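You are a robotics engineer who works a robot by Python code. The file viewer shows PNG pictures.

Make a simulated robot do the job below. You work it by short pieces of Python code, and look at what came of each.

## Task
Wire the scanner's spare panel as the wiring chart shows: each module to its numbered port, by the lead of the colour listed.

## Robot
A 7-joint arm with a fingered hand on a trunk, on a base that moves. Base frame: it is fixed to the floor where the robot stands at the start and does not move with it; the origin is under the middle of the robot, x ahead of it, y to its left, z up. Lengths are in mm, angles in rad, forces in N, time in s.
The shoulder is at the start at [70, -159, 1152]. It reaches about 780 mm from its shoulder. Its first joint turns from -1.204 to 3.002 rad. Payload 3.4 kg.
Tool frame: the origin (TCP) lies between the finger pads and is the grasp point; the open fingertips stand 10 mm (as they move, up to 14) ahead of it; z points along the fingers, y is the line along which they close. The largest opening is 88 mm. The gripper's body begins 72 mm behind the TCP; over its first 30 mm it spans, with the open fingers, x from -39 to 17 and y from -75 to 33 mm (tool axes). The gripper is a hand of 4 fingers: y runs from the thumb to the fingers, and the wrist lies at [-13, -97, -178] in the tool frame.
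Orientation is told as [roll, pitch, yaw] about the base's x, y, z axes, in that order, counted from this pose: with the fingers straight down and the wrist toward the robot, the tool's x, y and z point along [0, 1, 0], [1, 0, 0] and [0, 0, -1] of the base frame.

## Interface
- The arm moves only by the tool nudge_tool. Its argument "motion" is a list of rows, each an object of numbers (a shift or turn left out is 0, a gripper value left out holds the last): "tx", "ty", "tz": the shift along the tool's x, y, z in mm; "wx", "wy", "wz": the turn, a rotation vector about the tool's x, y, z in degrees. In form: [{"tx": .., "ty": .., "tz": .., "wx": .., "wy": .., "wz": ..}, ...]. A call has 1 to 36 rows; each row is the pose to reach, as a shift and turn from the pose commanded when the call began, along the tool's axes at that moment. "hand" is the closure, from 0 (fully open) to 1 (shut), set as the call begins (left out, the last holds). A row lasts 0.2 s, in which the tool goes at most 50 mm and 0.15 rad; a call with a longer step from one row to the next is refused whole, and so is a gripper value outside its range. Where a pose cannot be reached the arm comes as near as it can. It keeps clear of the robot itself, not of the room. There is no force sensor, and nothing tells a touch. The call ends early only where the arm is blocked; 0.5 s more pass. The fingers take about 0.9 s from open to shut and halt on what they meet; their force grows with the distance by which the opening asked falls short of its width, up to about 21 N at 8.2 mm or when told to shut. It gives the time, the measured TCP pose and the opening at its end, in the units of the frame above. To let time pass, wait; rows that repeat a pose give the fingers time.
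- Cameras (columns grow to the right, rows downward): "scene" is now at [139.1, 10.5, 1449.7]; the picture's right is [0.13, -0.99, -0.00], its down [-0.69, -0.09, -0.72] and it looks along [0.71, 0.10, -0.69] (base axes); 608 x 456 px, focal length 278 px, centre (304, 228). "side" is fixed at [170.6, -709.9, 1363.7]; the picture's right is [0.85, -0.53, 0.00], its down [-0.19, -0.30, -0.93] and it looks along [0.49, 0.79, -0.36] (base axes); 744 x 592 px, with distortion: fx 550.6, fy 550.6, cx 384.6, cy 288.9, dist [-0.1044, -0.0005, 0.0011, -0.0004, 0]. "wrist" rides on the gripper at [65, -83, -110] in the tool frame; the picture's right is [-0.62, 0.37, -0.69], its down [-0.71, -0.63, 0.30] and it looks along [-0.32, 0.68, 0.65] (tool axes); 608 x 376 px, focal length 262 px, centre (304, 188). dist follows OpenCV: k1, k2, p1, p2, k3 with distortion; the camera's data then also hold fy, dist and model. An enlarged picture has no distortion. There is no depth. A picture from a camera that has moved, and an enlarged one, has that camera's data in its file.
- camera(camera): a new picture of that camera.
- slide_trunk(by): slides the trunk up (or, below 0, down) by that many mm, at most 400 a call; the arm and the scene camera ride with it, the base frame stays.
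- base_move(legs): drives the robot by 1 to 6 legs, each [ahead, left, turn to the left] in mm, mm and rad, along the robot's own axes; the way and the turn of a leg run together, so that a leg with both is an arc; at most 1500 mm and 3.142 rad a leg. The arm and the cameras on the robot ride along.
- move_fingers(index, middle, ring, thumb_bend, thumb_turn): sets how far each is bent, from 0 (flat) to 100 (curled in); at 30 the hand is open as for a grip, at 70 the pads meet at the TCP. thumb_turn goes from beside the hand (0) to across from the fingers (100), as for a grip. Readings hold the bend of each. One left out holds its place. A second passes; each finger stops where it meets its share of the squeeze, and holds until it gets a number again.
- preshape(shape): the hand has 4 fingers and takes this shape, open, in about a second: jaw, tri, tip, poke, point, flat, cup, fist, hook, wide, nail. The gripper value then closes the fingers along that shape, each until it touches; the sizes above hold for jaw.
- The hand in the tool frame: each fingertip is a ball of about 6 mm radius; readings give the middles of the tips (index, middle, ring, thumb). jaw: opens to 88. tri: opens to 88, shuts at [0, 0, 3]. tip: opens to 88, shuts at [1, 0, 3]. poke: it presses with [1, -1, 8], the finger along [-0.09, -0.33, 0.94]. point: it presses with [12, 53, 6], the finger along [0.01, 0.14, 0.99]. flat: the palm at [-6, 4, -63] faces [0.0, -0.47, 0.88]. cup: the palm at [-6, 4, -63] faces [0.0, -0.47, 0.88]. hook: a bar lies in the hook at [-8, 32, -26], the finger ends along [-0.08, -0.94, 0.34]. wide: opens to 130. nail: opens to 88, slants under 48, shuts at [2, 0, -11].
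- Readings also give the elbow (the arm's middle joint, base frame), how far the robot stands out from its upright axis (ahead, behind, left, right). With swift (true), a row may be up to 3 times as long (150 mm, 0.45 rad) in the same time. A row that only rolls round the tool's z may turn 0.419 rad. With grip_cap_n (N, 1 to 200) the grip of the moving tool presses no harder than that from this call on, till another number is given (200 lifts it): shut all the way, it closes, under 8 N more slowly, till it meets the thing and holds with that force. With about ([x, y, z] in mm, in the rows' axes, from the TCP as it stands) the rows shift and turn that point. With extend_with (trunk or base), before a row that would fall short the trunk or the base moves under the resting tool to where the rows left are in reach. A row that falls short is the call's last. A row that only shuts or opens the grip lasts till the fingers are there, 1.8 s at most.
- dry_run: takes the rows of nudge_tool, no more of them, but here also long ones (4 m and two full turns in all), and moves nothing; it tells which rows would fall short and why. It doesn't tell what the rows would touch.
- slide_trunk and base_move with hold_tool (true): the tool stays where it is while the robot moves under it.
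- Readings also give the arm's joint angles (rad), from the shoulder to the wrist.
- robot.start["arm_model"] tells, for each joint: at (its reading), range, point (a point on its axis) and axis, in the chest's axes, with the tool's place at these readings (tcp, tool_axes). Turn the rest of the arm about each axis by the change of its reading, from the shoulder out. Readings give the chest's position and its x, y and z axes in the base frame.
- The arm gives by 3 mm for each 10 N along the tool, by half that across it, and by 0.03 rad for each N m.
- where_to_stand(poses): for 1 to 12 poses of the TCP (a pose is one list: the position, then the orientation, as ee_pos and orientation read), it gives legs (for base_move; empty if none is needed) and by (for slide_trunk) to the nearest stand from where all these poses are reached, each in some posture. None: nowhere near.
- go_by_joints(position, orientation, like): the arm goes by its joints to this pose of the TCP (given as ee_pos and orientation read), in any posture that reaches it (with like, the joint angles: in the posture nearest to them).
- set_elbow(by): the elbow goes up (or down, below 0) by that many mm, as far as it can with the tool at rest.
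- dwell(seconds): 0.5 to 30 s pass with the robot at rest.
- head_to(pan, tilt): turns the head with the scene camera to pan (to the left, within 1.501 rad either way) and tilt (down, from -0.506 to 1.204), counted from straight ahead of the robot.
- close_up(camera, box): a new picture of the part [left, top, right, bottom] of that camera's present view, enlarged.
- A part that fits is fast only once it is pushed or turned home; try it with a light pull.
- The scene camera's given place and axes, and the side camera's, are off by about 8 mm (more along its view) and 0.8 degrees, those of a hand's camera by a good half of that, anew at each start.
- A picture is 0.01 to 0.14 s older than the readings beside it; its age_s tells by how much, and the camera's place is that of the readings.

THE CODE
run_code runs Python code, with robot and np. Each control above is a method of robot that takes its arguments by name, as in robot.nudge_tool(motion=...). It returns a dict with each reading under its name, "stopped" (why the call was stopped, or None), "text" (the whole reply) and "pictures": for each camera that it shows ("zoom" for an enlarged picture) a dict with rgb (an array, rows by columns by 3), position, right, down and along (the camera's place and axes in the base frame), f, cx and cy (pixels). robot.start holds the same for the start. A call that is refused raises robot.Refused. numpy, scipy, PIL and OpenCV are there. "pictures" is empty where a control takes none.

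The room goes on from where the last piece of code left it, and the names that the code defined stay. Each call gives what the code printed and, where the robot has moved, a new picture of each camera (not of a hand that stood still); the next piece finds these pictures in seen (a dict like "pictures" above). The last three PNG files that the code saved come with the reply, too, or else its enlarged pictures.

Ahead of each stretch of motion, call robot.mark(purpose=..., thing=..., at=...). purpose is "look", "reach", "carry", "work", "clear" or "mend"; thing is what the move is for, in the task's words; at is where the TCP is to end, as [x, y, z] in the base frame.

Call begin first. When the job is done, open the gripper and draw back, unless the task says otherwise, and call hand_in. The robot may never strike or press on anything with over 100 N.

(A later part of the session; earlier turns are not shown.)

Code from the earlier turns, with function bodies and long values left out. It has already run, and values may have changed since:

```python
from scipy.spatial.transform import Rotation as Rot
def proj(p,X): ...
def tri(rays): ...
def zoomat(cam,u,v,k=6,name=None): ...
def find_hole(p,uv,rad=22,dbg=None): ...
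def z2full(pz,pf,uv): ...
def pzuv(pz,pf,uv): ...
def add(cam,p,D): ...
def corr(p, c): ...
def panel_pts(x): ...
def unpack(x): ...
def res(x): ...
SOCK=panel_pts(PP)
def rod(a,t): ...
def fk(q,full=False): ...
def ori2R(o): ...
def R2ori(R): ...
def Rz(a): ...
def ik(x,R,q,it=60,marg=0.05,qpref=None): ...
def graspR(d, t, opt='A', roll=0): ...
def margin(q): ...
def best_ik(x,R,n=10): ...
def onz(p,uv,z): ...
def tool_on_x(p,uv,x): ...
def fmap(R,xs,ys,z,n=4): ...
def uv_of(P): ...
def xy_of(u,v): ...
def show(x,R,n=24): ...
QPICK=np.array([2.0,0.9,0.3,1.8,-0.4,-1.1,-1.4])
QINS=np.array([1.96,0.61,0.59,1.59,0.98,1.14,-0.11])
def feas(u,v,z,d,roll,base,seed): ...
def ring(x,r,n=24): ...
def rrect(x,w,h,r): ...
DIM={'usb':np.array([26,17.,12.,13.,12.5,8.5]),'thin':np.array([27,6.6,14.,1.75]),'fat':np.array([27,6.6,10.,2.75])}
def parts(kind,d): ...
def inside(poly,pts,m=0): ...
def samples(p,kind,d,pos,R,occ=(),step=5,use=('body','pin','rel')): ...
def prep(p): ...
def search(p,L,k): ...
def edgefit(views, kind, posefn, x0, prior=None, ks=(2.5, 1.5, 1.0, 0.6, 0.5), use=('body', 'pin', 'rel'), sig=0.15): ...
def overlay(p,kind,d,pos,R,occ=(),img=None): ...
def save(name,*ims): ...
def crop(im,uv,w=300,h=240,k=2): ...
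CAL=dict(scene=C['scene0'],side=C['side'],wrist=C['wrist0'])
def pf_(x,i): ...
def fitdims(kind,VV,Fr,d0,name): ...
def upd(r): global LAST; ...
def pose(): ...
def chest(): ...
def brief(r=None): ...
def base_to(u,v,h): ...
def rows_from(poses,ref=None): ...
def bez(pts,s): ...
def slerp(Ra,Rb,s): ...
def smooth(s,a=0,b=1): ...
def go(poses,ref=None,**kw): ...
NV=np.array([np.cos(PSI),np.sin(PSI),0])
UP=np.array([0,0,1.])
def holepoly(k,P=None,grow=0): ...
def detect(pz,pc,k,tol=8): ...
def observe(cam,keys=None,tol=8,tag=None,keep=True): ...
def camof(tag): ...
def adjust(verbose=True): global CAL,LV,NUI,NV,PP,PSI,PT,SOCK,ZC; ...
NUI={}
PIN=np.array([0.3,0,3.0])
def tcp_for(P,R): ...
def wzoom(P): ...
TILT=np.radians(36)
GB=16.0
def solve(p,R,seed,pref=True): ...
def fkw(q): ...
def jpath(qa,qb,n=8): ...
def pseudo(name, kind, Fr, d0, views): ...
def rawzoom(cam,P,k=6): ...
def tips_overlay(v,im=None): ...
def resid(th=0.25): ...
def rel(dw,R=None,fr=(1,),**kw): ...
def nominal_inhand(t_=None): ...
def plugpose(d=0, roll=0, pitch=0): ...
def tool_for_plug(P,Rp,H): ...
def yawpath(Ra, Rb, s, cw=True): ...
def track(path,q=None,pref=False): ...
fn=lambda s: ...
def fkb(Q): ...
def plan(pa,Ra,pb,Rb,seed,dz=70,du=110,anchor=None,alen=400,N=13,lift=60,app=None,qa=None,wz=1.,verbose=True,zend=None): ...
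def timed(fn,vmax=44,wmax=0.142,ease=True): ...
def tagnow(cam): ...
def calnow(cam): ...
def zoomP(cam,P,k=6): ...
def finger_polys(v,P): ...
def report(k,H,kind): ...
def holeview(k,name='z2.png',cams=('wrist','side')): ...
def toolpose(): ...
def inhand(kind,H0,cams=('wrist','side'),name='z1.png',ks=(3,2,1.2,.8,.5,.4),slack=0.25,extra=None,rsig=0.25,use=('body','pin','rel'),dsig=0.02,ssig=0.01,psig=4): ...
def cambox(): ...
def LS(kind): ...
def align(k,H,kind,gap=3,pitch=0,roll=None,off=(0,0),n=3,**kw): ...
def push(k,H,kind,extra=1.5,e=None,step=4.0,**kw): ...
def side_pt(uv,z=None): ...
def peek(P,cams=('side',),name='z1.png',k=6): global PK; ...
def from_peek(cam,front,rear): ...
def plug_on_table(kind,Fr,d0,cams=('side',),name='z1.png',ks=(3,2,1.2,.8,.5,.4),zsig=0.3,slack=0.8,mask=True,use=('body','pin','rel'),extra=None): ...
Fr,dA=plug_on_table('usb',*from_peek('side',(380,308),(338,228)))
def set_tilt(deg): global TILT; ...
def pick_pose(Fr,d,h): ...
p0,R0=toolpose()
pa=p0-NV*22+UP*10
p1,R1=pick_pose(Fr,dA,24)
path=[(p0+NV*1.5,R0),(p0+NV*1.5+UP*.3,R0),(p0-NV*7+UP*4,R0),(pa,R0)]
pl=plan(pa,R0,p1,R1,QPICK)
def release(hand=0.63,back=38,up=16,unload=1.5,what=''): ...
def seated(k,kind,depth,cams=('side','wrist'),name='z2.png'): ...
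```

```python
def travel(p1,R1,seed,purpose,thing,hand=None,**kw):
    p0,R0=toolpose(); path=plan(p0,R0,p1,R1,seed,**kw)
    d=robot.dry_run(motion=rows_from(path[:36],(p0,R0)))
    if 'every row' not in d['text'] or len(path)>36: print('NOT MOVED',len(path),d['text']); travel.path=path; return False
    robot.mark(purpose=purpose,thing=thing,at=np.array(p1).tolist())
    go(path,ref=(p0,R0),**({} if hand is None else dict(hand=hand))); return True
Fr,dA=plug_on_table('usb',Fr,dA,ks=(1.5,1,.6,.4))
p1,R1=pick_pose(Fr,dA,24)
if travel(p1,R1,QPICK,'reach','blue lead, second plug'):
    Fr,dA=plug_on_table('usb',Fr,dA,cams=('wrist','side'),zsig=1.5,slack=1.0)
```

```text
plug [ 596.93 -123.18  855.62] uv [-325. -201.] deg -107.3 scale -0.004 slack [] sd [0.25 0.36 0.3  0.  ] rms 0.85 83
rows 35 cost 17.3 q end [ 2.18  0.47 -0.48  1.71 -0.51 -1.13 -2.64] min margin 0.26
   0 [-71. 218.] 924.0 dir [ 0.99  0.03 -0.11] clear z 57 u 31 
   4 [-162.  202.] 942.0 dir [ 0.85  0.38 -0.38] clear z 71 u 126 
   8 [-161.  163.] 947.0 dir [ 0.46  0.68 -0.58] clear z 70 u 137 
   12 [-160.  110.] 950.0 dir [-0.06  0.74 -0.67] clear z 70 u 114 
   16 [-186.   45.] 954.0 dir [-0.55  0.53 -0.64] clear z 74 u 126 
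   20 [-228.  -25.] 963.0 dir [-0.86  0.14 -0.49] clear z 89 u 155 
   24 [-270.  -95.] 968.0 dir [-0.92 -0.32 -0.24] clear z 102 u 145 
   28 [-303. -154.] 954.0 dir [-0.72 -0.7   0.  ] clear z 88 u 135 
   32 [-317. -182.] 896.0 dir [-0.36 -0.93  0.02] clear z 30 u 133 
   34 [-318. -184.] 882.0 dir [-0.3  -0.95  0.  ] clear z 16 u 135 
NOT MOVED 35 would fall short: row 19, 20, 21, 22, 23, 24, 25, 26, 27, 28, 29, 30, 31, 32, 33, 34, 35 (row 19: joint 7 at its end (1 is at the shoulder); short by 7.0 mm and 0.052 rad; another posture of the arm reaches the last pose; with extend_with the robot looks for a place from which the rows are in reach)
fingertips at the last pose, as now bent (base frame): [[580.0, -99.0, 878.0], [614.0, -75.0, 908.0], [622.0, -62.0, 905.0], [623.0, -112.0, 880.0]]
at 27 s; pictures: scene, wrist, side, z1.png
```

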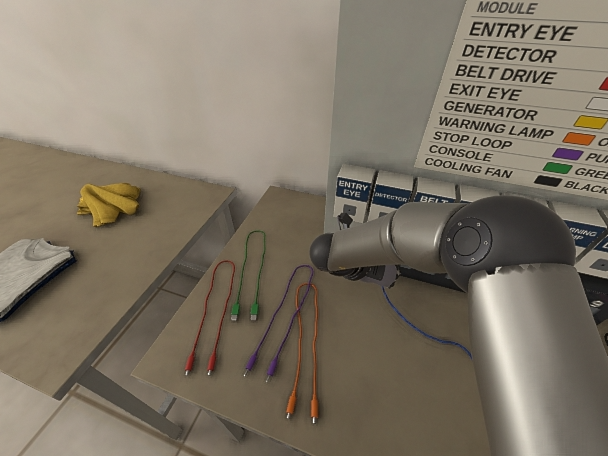

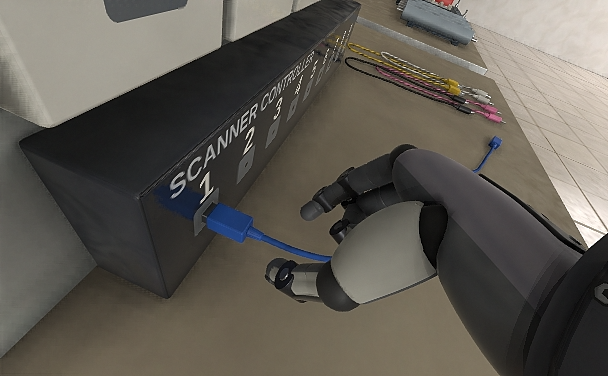

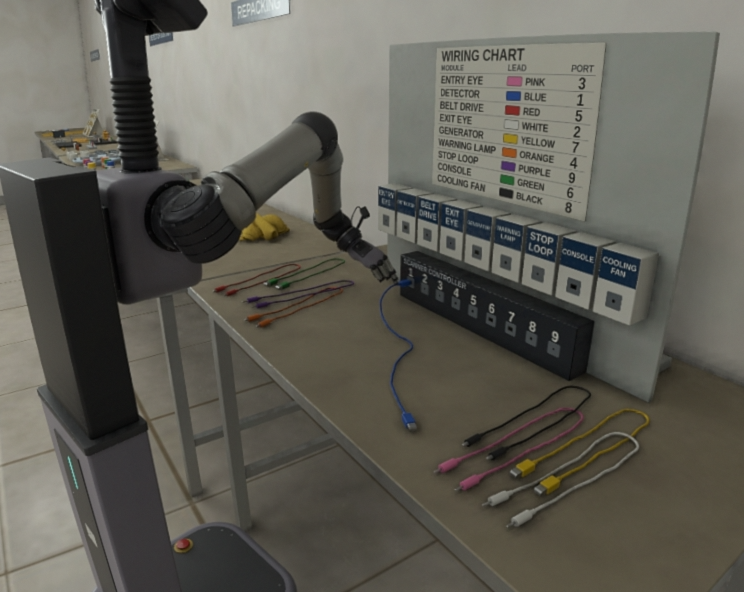

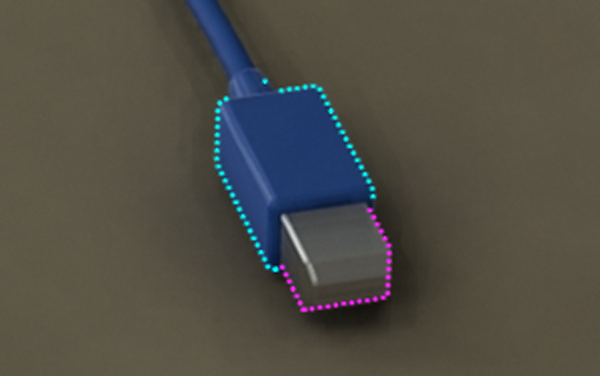

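```python
QP2=np.array([1.9,0.8,0.3,1.7,2.4,1.15,0.8])
if travel(p1,R1,QP2,'reach','blue lead, second plug'):
    Fr,dA=plug_on_table('usb',Fr,dA,cams=('wrist','side'),zsig=1.5,slack=1.0)
print(plan.q[::25].round(2))
```

```text
rows 19 cost 7.2 q end [ 2.34  0.81 -0.27  1.71  2.22  1.36  0.78] min margin 0.30
   0 [-72. 218.] 924.0 dir [ 1.    0.01 -0.09] clear z 58 u 32 
   2 [-142.  210.] 940.0 dir [ 1.  -0.  -0.1] clear z 74 u 102 
   4 [-212.  161.] 947.0 dir [ 0.98 -0.18 -0.09] clear z 81 u 166 
   6 [-242.   96.] 957.0 dir [ 0.89 -0.45 -0.06] clear z 91 u 165 
   8 [-258.   34.] 964.0 dir [ 0.74 -0.68 -0.02] clear z 98 u 154 
   10 [-271.  -27.] 969.0 dir [ 0.52 -0.85  0.02] clear z 103 u 147 
   12 [-285.  -87.] 971.0 dir [ 0.27 -0.96  0.07] clear z 106 u 142 
   14 [-301. -144.] 963.0 dir [-0.01 -0.99  0.11] clear z 96 u 128 
   16 [-314. -178.] 909.0 dir [-0.23 -0.97  0.04] clear z 43 u 130 
   18 [-318. -184.] 882.0 dir [-0.3  -0.95  0.  ] clear z 16 u 135 
   18 [-318. -184.] 882.0 dir [-0.3  -0.95  0.  ] clear z 16 u 135 
t 30.9 pos [602.0, -103.3, 882.2] ori [0.663, -0.007, 2.834] gap 31.6 q [2.327, 0.764, -0.29, 1.723, 2.272, 1.33, 0.757] elbow [579.5, -7.2, 1266.3] chest [264.1, 277.2, 1151.7] tips [0.0, 21.8, 4.1] [0.7, -22.3, 2.1]  ["joints allow a turn about the tool's z of: [2.618, -4.363]"]
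   err [-0.3   2.61  0.39] [ 0.13  0.38 -0.32]
plug [ 596.82 -123.63  856.79] uv [-325. -202.] deg -107.3 scale -0.001 slack [-0.19  0.86] sd [0.25 0.04 0.41 0.  ] rms 0.68 171
[[ 2.08 -0.04  0.5   1.53  1.7   1.3   0.14]
 [ 2.26 -0.11  0.57  1.93  1.81  1.42  0.37]
 [ 2.32 -0.06  0.55  2.09  1.94  1.45  0.54]
 [ 2.35  0.05  0.44  2.16  2.04  1.46  0.63]
 [ 2.38  0.18  0.28  2.15  2.11  1.48  0.67]
 [ 2.41  0.31  0.09  2.1   2.15  1.49  0.69]
 [ 2.45  0.45 -0.1   2.01  2.18  1.51  0.71]
 [ 2.45  0.59 -0.24  1.87  2.2   1.5   0.73]
 [ 2.34  0.81 -0.27  1.71  2.22  1.36  0.78]]
at 31 s; pictures: scene, wrist, side, z1.png
```

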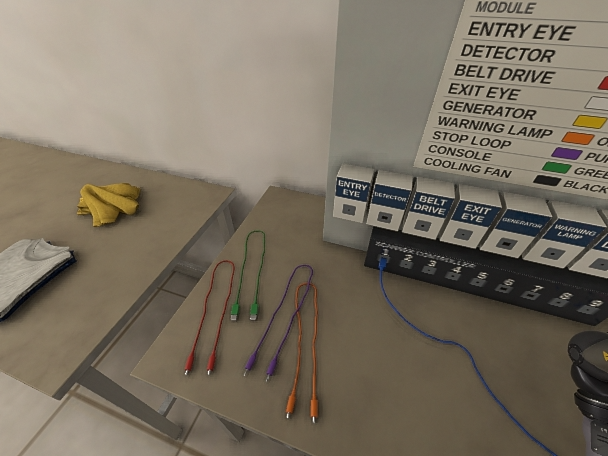

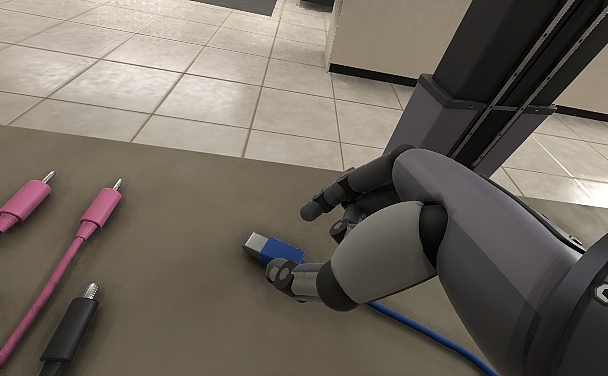

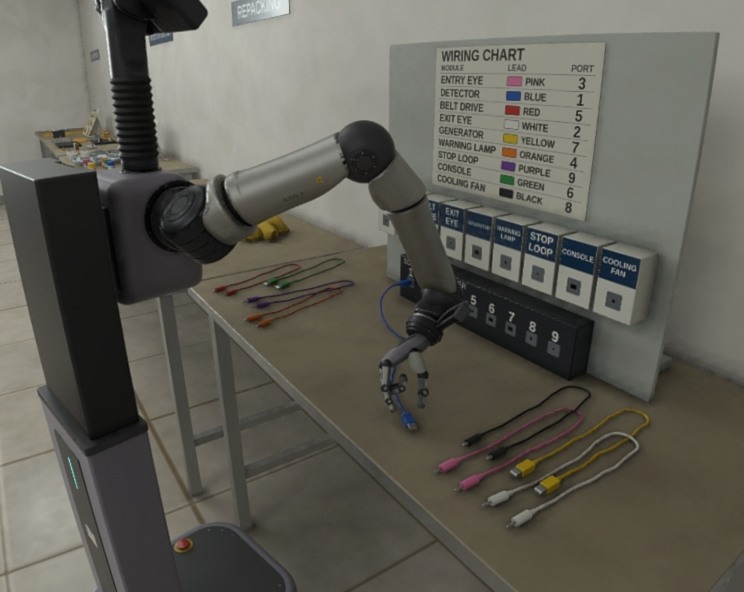

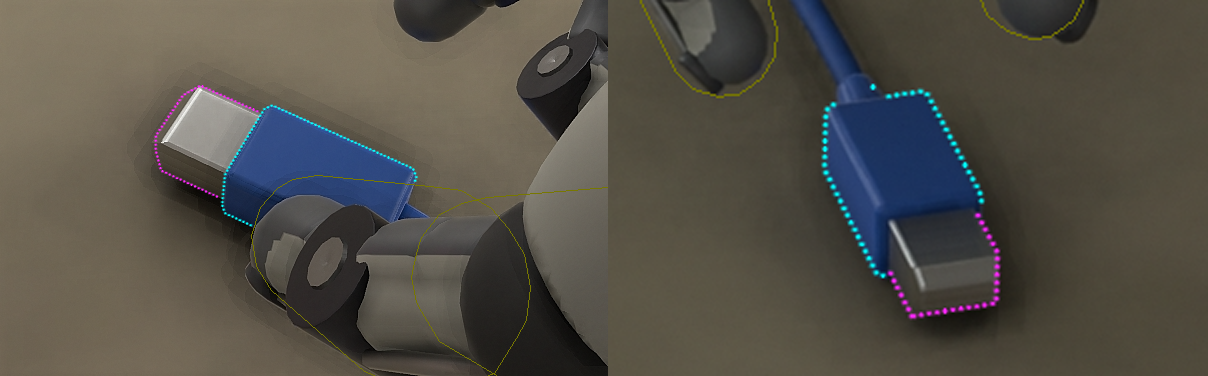

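```python
def grab(Fr,d,thing,h=2.4,ease=(0,0.6,1.2),**kw):
    Rg=graspR(d,TILT,'B'); G=Fr-GB*Rz(d)[:,0]+[0,0,h]; p0,R0=toolpose(); p1=tcp_for(G,Rg)
    path=[(p0+(p1-p0)*np.array([min(1,s*1.6),min(1,s*1.6),s]),slerp(R0,Rg,min(1,s*1.6))) for s in (.4,.75,.94,1)]
    robot.mark(purpose='reach',thing=thing,at=p1.tolist()); go(path,ref=(p0,R0)); print('   cam err',(toolpose()[0]-p1).round(2))
    rel([0,0,1],R=Rg,fr=ease,hand=1.0,**kw)
grab(Fr,dA,'blue lead, second plug')
H=inhand('usb',nominal_inhand(),slack=0.8,ssig=0.004)
```

```text
t 32.1 pos [604.3, -106.9, 861.1] ori [0.66, 0.004, 2.838] gap 31.6 q [2.241, 0.785, -0.246, 1.676, 2.262, 1.295, 0.768] elbow [587.8, -7.3, 1251.2] chest [264.0, 277.3, 1151.7] tips [0.0, 21.8, 4.1] [0.7, -22.3, 2.1]  ["joints allow a turn about the tool's z of: [2.618, -4.189]"]
   err [ 2.11 -0.54 -0.27] [ 0.11 -0.27 -0.12]
   cam err [ 0.92 -0.85 -0.1 ]
t 34.4 pos [604.9, -107.0, 861.0] ori [0.66, 0.004, 2.836] gap 8.2 q [2.241, 0.784, -0.244, 1.676, 2.264, 1.297, 0.768] elbow [587.8, -7.3, 1251.2] chest [264.2, 277.2, 1151.6] tips [1.2, 9.3, 2.8] [-0.1, -13.3, 3.0]  ["joints allow a turn about the tool's z of: [2.618, -4.189]"]
inhand [11.1  -2.99 14.34] roll,pitch,yaw [-0.6 -0.4  2.9] index,thumb in plug [-15.5 -11.6   3. ] [-15.3  11.1   2.3] slack [-0.81 -0.01] sd [0.15 0.22 0.32] [0.8 0.2 0.1] rms 0.55 160 dims [25.81 14.82 11.55 12.95 11.78  8.05]
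at 34 s; pictures: scene, wrist, side, z1.png
```

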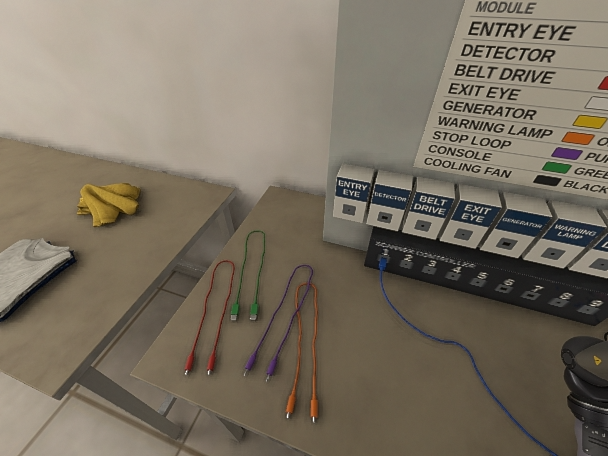

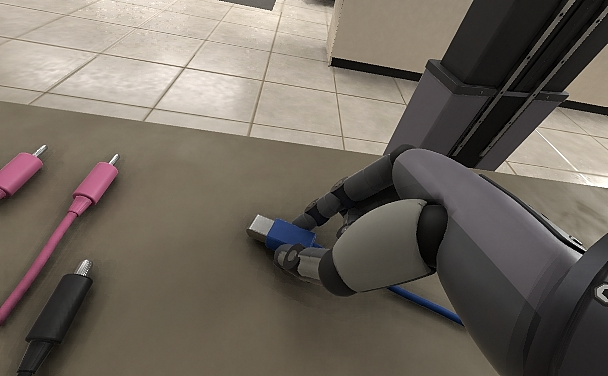

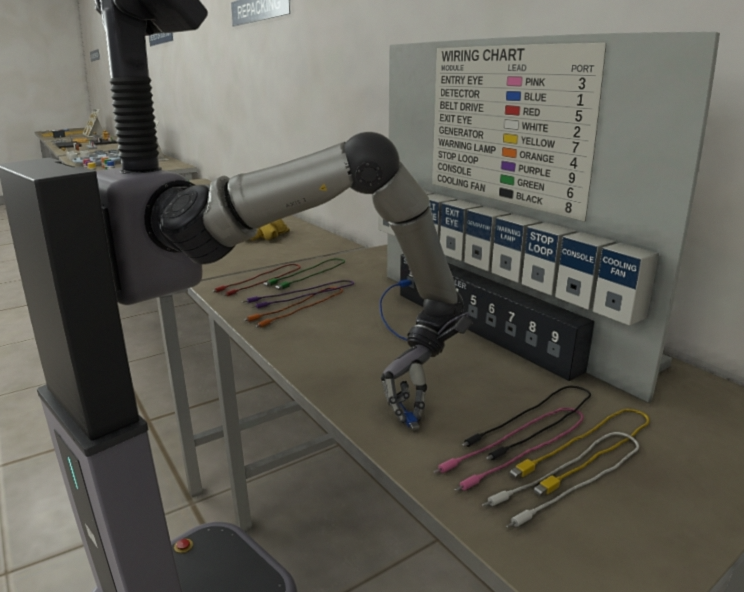

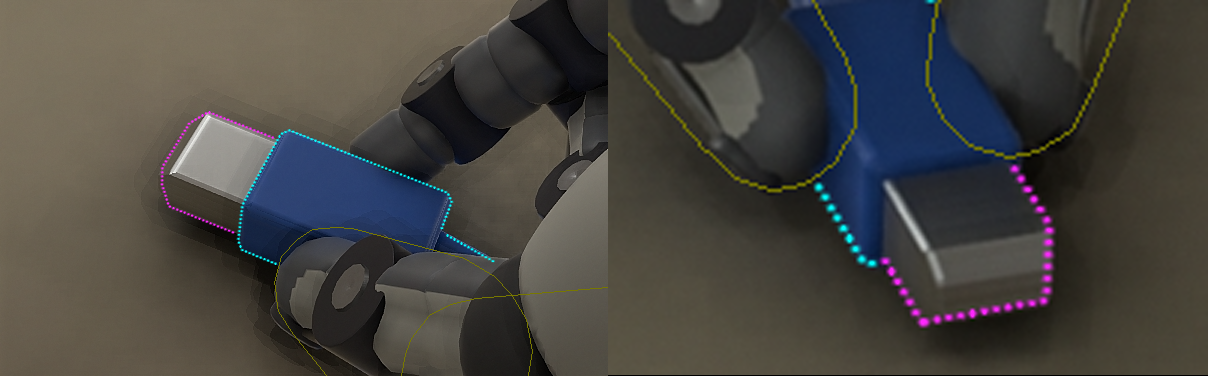

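```python
def carry(k,kind,H,thing,roll=0,gap=14,anchor=None,seed=QINS,pitch=0,**kw):
    Rp=plugpose(0,np.radians(roll),-np.radians(pitch)); p1,R1=tool_for_plug(SOCK[k]-NV*gap-Rp[:,0]*LS(kind),Rp,H)
    return travel(p1,R1,seed,'carry',thing,anchor=None if anchor is None else SOCK[anchor]-NV*40,**kw)
def look(k,kind,H,ks=(3,2,1.2,.8,.5,.4),**kw):
    g=observe('wrist',tol=5)
    if g: adjust(False); print('nuisance',NUI[tagnow('wrist')][:3].round(2),(NUI[tagnow('wrist')][3:]*1e3).round(1))
    H=inhand(kind,H,ks=ks,**kw); e=report(k,H,kind); holeview(k); return H
if carry('M1','usb',H,'blue lead to the DETECTOR module',anchor='P1',alen=420):
    H=look('M1','usb',H,ssig=0.004)
```

```text
rows 19 cost 5.6 q end [ 2.31 -0.03  0.57  1.51  1.8   1.37  0.01] min margin 0.35
   0 [-316. -183.] 872.0 dir [-0.28 -0.96  0.01] clear z 6 u 132 cable 486
   2 [-305. -163.] 939.0 dir [-0.13 -0.99  0.08] clear z 73 u 124 cable 464
   4 [-284. -107.] 993.0 dir [ 0.14 -0.99  0.09] clear z 127 u 129 cable 415
   6 [-266.  -44.] 1015.0 dir [ 0.41 -0.91  0.06] clear z 149 u 142 cable 363
   8 [-250.   20.] 1025.0 dir [ 0.64 -0.77  0.04] clear z 159 u 146 cable 314
   10 [-232.   84.] 1030.0 dir [ 0.83 -0.56  0.02] clear z 164 u 155 cable 267
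   12 [-204.  152.] 1033.0 dir [ 0.95 -0.32  0.  ] clear z 167 u 156 cable 221
   14 [-144.  211.] 1034.0 dir [ 0.99 -0.1  -0.02] clear z 168 u 104 cable 171
   16 [-72. 235.] 1035.0 dir [ 1.   -0.01 -0.02] clear z 169 u 32 cable 141
   18 [-45. 238.] 1036.0 dir [ 1.    0.01 -0.01] clear z 170 u 4 cable 138
   18 [-45. 238.] 1036.0 dir [ 1.    0.01 -0.01] clear z 170 u 4 cable 138
t 39.2 pos [847.9, 335.0, 1035.1] ori [0.657, 0.006, -1.556] gap 10.1 q [2.299, -0.021, 0.59, 1.511, 1.778, 1.393, 0.019] elbow [582.3, 226.1, 1321.0] chest [264.2, 278.4, 1152.4] tips [1.2, 9.3, 2.8] [1.8, -13.4, 2.5]  ["joints allow a turn about the tool's z of: [3.84, -5.934]"]
   err [-1.06  2.21 -0.74] [-0.25 -0.11  0.12]
wrist39.2 saw ['M0', 'M1', 'M2', 'M3', 'M4', 'M5', 'M7']
nuisance [ 0.32 -0.5  -0.64] [-0.9  0.2  0.9]
inhand [12.92 -1.65 13.39] roll,pitch,yaw [ 2.3 -4.7 -3.8] index,thumb in plug [-14.8 -11.9   2.9] [-16.   10.8   2.6] slack [0.01 0.07] sd [0.09 0.12 0.18] [0.7 0.1 0.1] rms 0.48 158 dims [25.82 14.83 11.55 12.97 11.79  8.07]
tip from socket (in,left,up) [-15.72  -1.19   2.13] face [-28.52   0.3    1.14] yaw left -6.6 pitch up 4.4 roll 2.8
at 40 s; pictures: scene, wrist, side, z1.png, z2.png
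```

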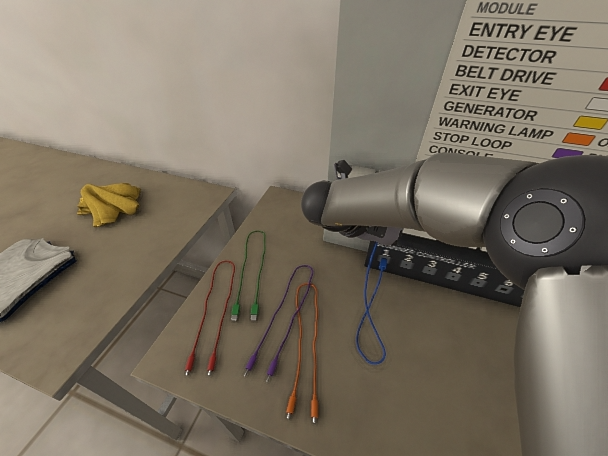

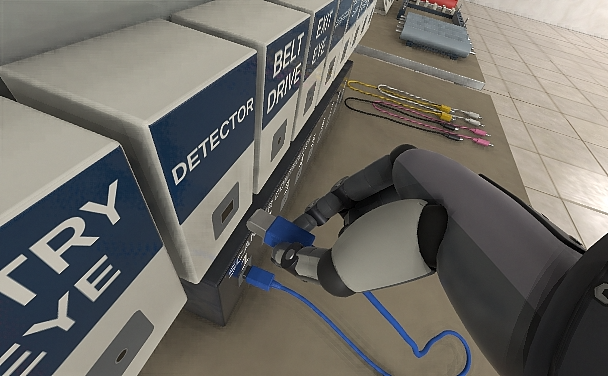

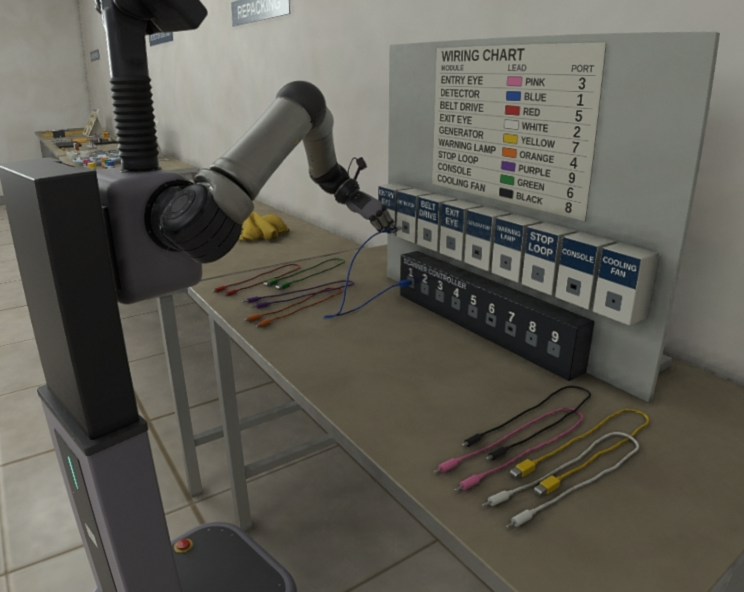

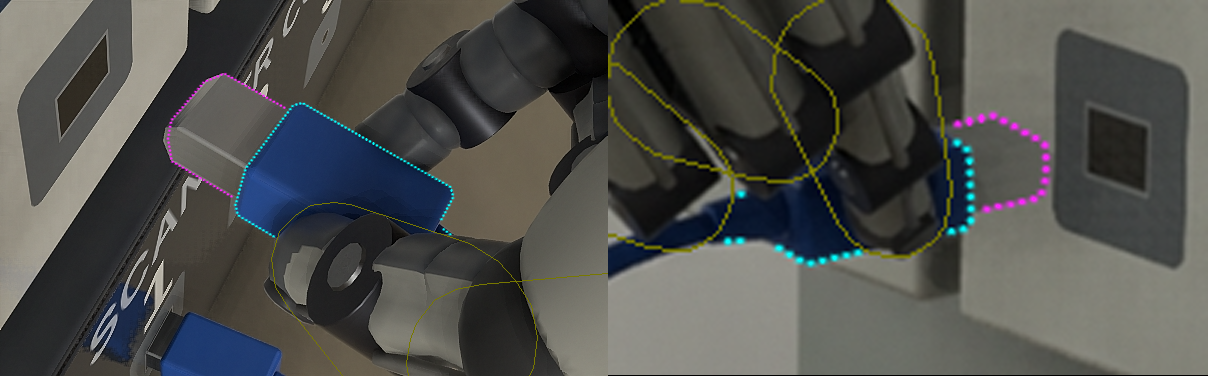

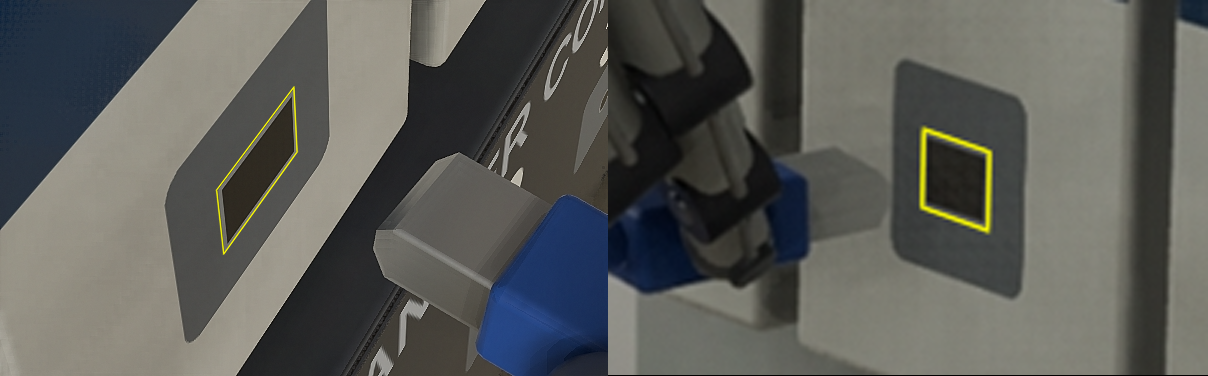

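```python
robot.mark(purpose='carry',thing='blue lead to the DETECTOR module',at=(SOCK['M1']-NV*33+[0,0,4]).tolist())
align('M1',H,'usb',gap=3,pitch=0,n=4)
H=look('M1','usb',H,ks=(1.5,1,.6,.4,.4),ssig=0.004)
```

```text
t 40.8 pos [861.0, 333.6, 1035.6] ori [0.574, -0.035, -1.438] gap 10.0 q [2.286, 0.01, 0.59, 1.482, 1.749, 1.365, -0.161] elbow [589.8, 214.6, 1318.8] chest [264.3, 278.5, 1152.4] tips [1.2, 9.3, 2.8] [0.9, -13.1, 2.9]  ["joints allow a turn about the tool's z of: [4.014, -5.585]"]
   err [1.17 0.81 0.48] [0.08 0.33 0.12]
wrist40.8 saw ['M0', 'M1', 'M2', 'M3', 'M7']
nuisance [-0.23  1.2  -0.21] [-1.6 -0.  -0. ]
inhand [11.9  -2.85 13.7 ] roll,pitch,yaw [ 1.3 -4.4  0.7] index,thumb in plug [-15.1 -11.9   3.4] [-15.   10.5   2.7] slack [-0.03  0.1 ] sd [0.09 0.13 0.19] [1.1 0.2 0.2] rms 0.46 140 dims [25.79 14.81 11.54 12.94 11.78  8.06]
tip from socket (in,left,up) [-4.47  1.94 -0.63] face [-17.36   0.94  -0.5 ] yaw left 4.5 pitch up -0.6 roll -0.8
at 42 s; pictures: scene, wrist, side, z1.png, z2.png
```

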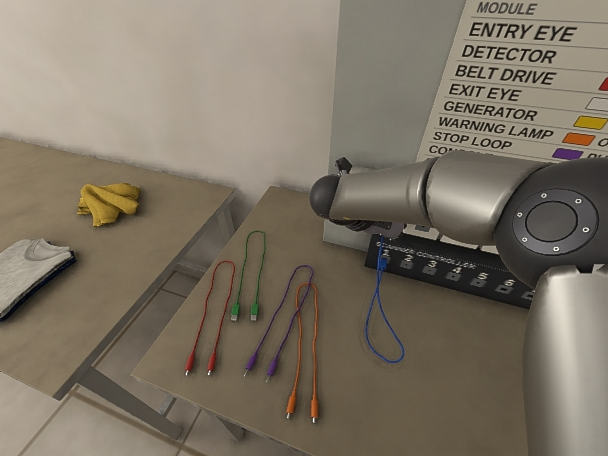

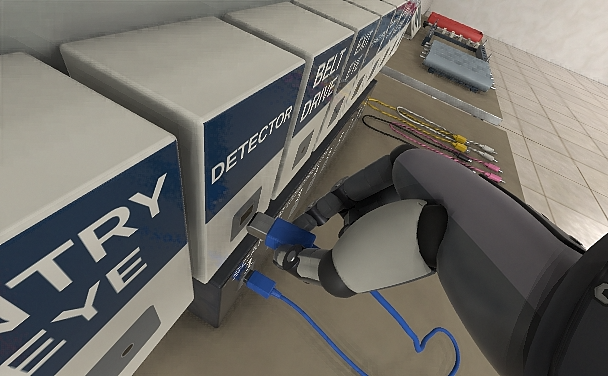

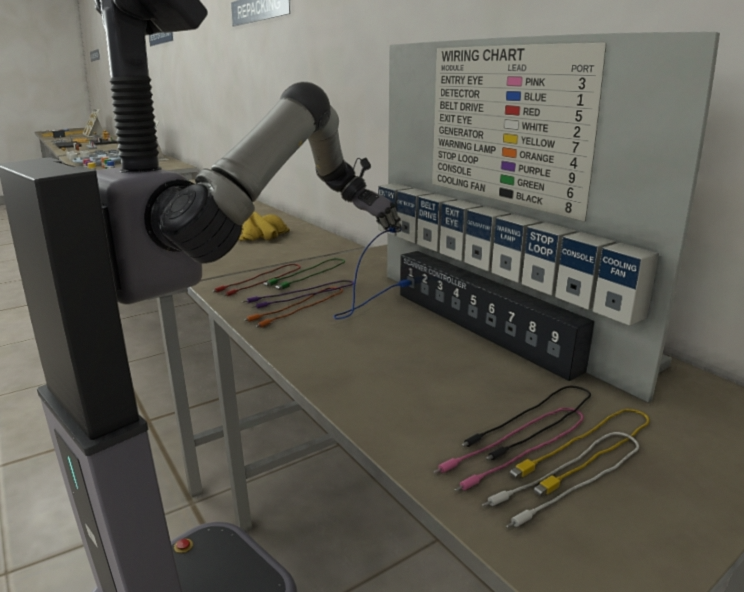

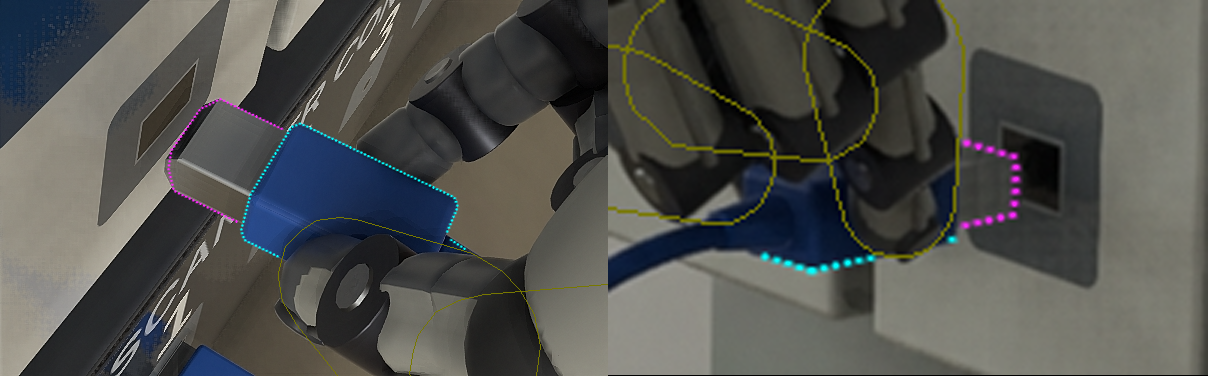

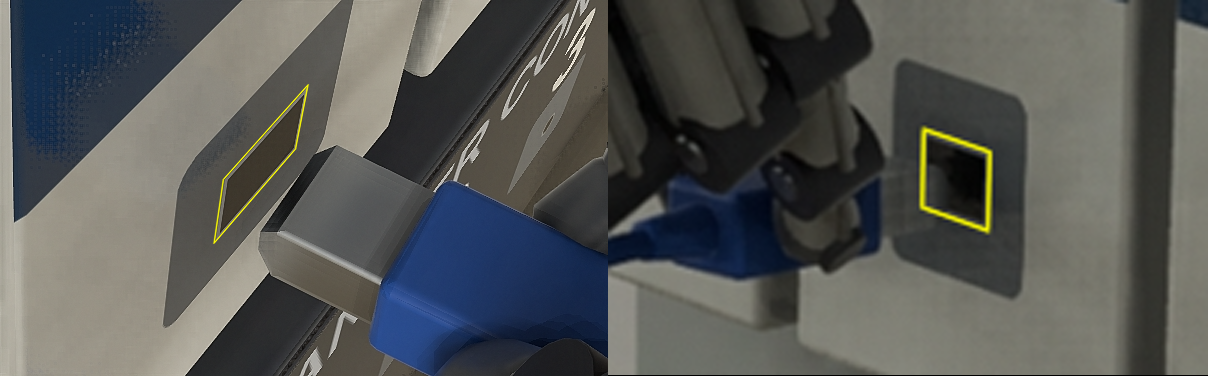

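```python
DEPTH={'usb':8.85}
def push(k,H,kind,extra=3.5,e=None,step=4.0,fix=0.5,depth=None,thing='',**kw):
    p0,R0=toolpose(); B=plugpose(); Rp=R0@H[1]; L=LS(kind); th=H[0]+L*H[1][:,0]; t0_=p0+R0@th
    e=B.T@(t0_-SOCK[k]) if e is None else np.array(e); dv=B.T@Rp[:,0]; depth=depth or DEPTH.get(kind,L)
    w=B@np.array([0,dv[2],-dv[1]*fix]); w=B@(B.T@w*[0,kw.pop('fixp',0),1]); R1=Rot.from_rotvec(w).as_matrix()@R0; dv=B.T@R1@H[1][:,0]
    arm=L+GB; tot=-e[0]+depth+extra; xs=[max(-e[0]-2.2,0),max(-e[0]-1.0,0)]
    n=int(np.ceil((tot-xs[-1])/step)); xs+=list(xs[-1]+(tot-xs[-1])*np.arange(1,n+1)/n); path=[]
    for x in xs:
        f=np.clip((x+e[0]-1.5)/(depth-3),0,1); path.append((t0_+B@np.array([x,-e[1]+f*arm*dv[1],-e[2]+f*arm*dv[2]])-R1@th,R1))
    robot.mark(purpose='work',thing=thing,at=path[-1][0].tolist())
    r=upd(robot.nudge_tool(motion=rows_from(path,(p0,R0)),**kw)); brief(); p,R=toolpose(); print('   lag (in,left,up)',(B.T@(path[-1][0]-p)).round(2))
def depthview(k,name='z3.png'):
    s1=zoomP('side',SOCK[k]-NV*15,6); w1=zoomat('wrist',275,228,6)
    save(name,w1['rgb'],crop(s1['rgb'],proj(s1,SOCK[k]-NV*15),200,125,3)); 
push('M1',H,'usb',thing='blue lead into the DETECTOR module')
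seated('M1','usb',9); depthview('M1')
```

```text
t 44.1 pos [873.5, 333.7, 1038.5] ori [0.574, -0.035, -1.478] gap 8.8 q [2.238, -0.007, 0.585, 1.37, 1.768, 1.395, -0.204] elbow [593.8, 223.5, 1306.4] chest [262.6, 278.3, 1153.4] tips [1.2, 9.3, 2.8] [-0.8, -10.6, 2.0]  ["joints allow a turn about the tool's z of: [4.014, -5.585]"]
   lag (in,left,up) [ 3.19  0.97 -0.4 ]
seated M1 depth 7.68 gap 5.25 pitch,yaw [1.3 5.4] slack [ 0.   -0.02  0.88 -0.2 ] rms 0.55 83
at 44 s; pictures: scene, wrist, side, z2.png, z3.png
```

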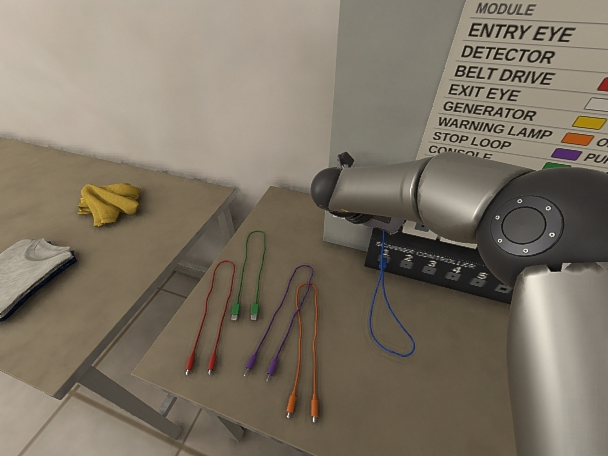

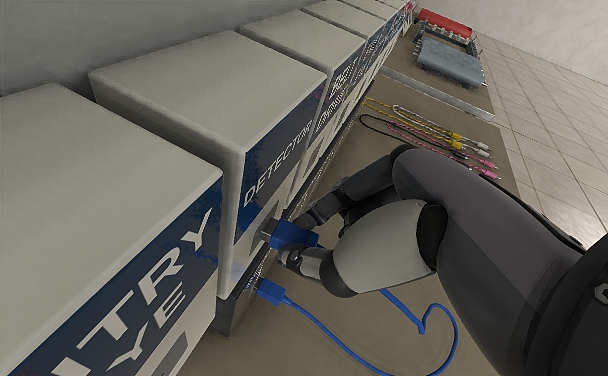

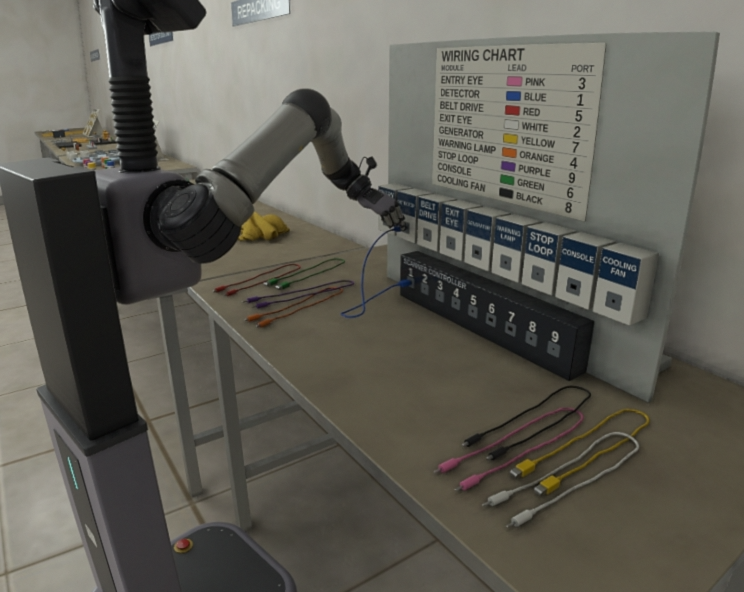

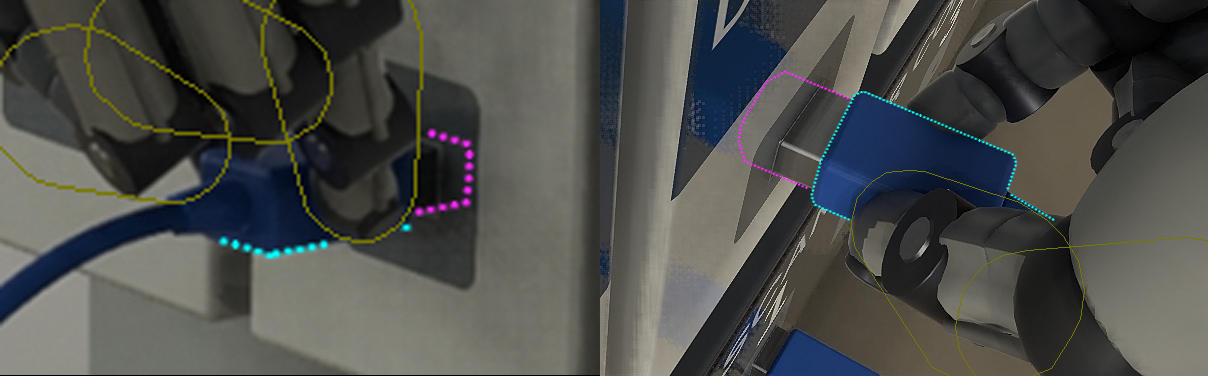

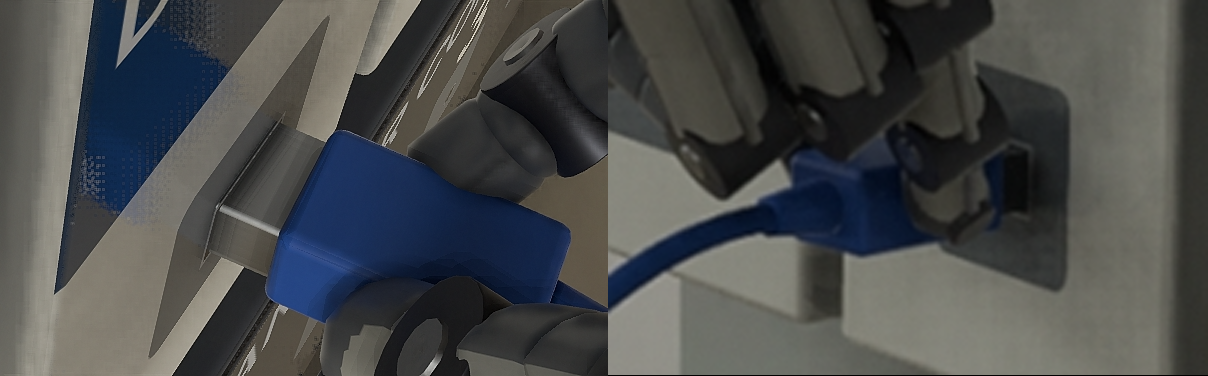

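```python
def adj(dw,yaw=0,pitch=0,fr=(0.5,1),**kw):
    # shift (in,left,up) and turn about the pinch, from the commanded pose
    p0,R0=toolpose(); B=plugpose(); rows=[]
    for f in fr:
        w=R0.T@B@np.array([0,-pitch,yaw])*f; s=R0.T@B@np.array(dw,float)*f+PIN-Rot.from_rotvec(np.radians(w)).apply(PIN)
        rows.append(dict(tx=float(s[0]),ty=float(s[1]),tz=float(s[2]),wx=float(w[0]),wy=float(w[1]),wz=float(w[2])))
    upd(robot.nudge_tool(motion=rows,**kw)); brief(); print('   went',(B.T@(toolpose()[0]-p0)).round(2))
robot.mark(purpose='work',thing='blue lead into the DETECTOR module',at=(toolpose()[0]+NV*3).tolist())
adj([2.5,1.8,-0.5],yaw=-4)
seated('M1','usb',9); depthview('M1')
```

```text
t 45.1 pos [874.8, 335.7, 1037.0] ori [0.576, -0.034, -1.545] gap 7.9 q [2.203, -0.035, 0.586, 1.292, 1.803, 1.445, -0.195] elbow [597.3, 230.5, 1297.8] chest [261.8, 276.5, 1153.9] tips [0.9, 10.2, 3.0] [-0.8, -10.6, 2.0]  ["joints allow a turn about the tool's z of: [3.84, -5.585]"]
   went [1.64 1.99 0.26]
seated M1 depth 8.02 gap 4.91 pitch,yaw [2.2 1.5] slack [-0.02 -0.06 -0.22 -0.23] rms 0.64 86
at 45 s; pictures: scene, wrist, side, z2.png, z3.png
```

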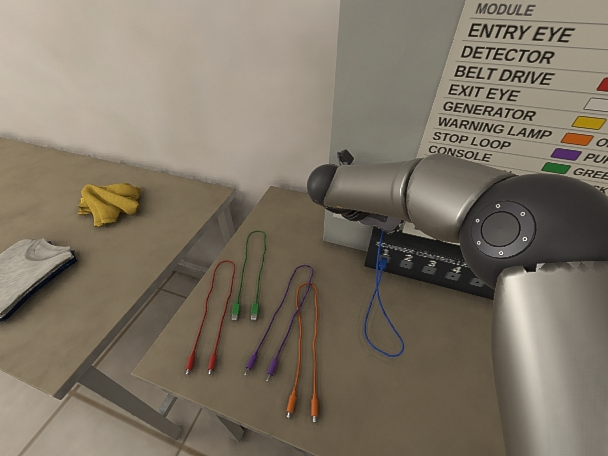

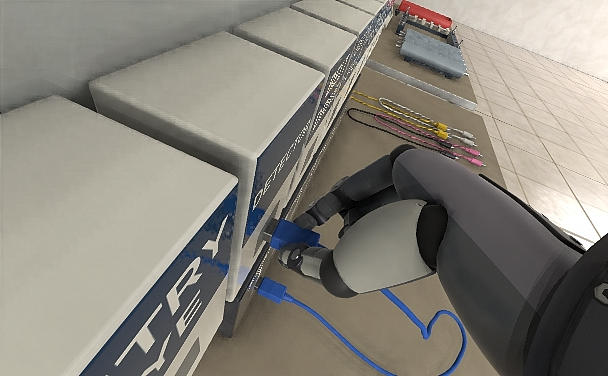

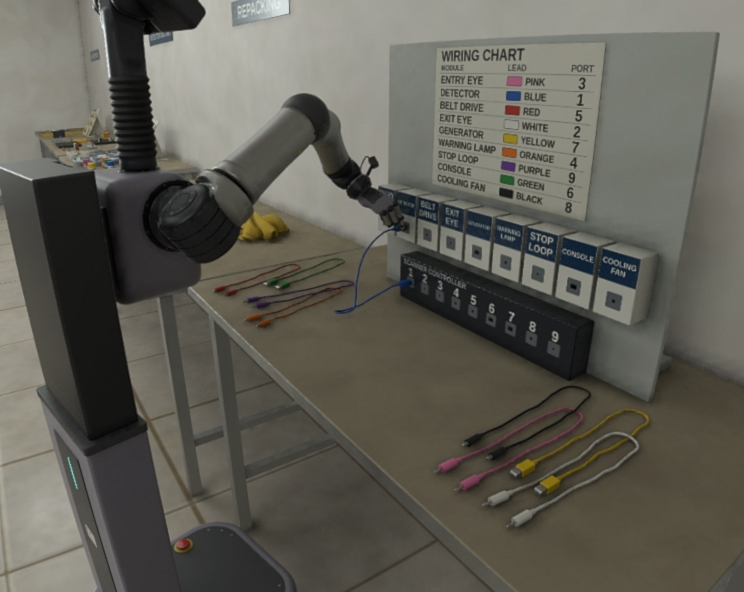

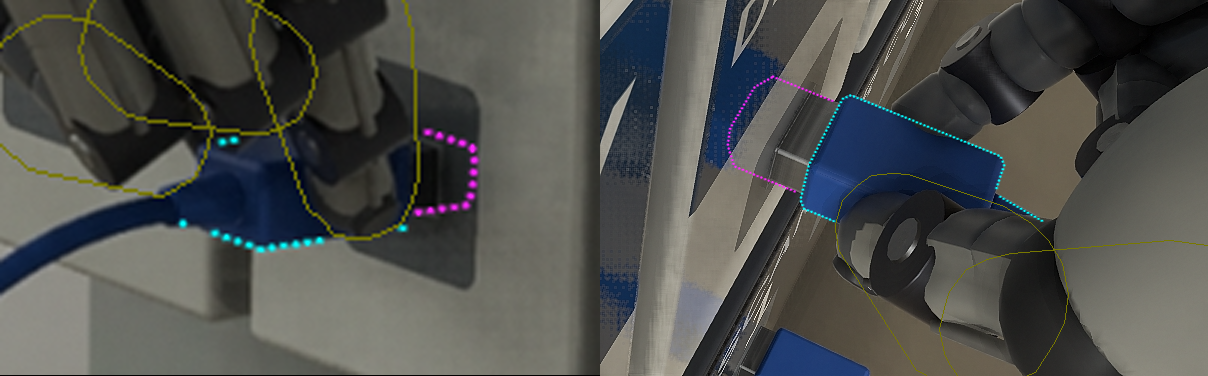

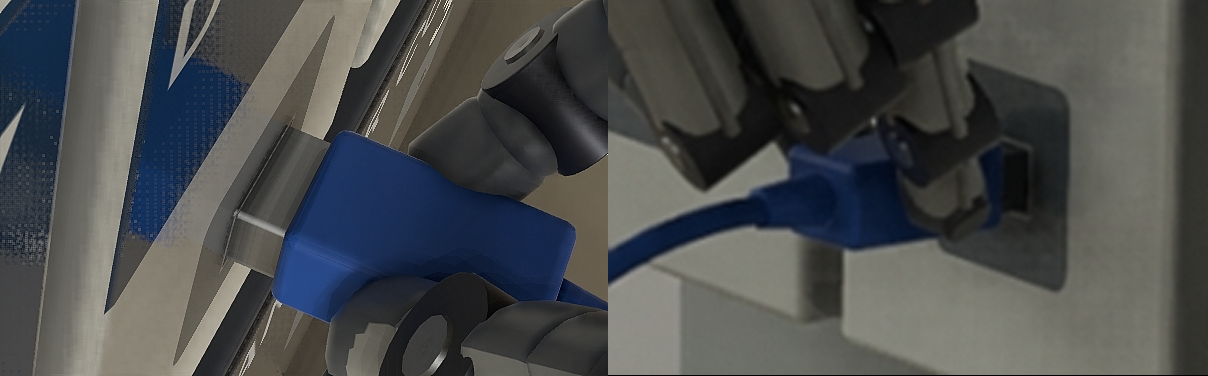

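```python
adj([3.5,0.5,-2.0],fr=(0.5,1))
seated('M1','usb',9); depthview('M1'); H2=inhand('usb',H,ks=(3,2,1,.6,.4),use=('body','rel'),slack=1,ssig=.003)
```

```text
t 45.9 pos [874.9, 337.7, 1035.8] ori [0.574, -0.035, -1.546] gap 8.0 q [2.19, -0.038, 0.585, 1.276, 1.801, 1.445, -0.199] elbow [600.6, 232.7, 1295.5] chest [260.8, 276.7, 1153.2] tips [0.9, 10.2, 3.0] [-0.8, -10.6, 2.0]  ["joints allow a turn about the tool's z of: [3.84, -5.585]"]
   went [ 1.04  0.79 -1.41]
seated M1 depth 8.74 gap 4.19 pitch,yaw [-2.2  0.2] slack [ 0.01  0.11 -0.84 -0.  ] rms 0.62 77
inhand [10.27 -1.93 11.57] roll,pitch,yaw [ 0.4 -6.8  2.2] index,thumb in plug [-12.9 -11.6   2.6] [-14.1   9.2   2.4] slack [-0.2   0.69] sd [0.21 0.28 0.39] [0.9 0.4 0.3] rms 0.61 95 dims [25.76 14.79 11.52 12.93 11.76  8.04]
at 46 s; pictures: scene, wrist, side, z2.png, z3.png, z1.png
```

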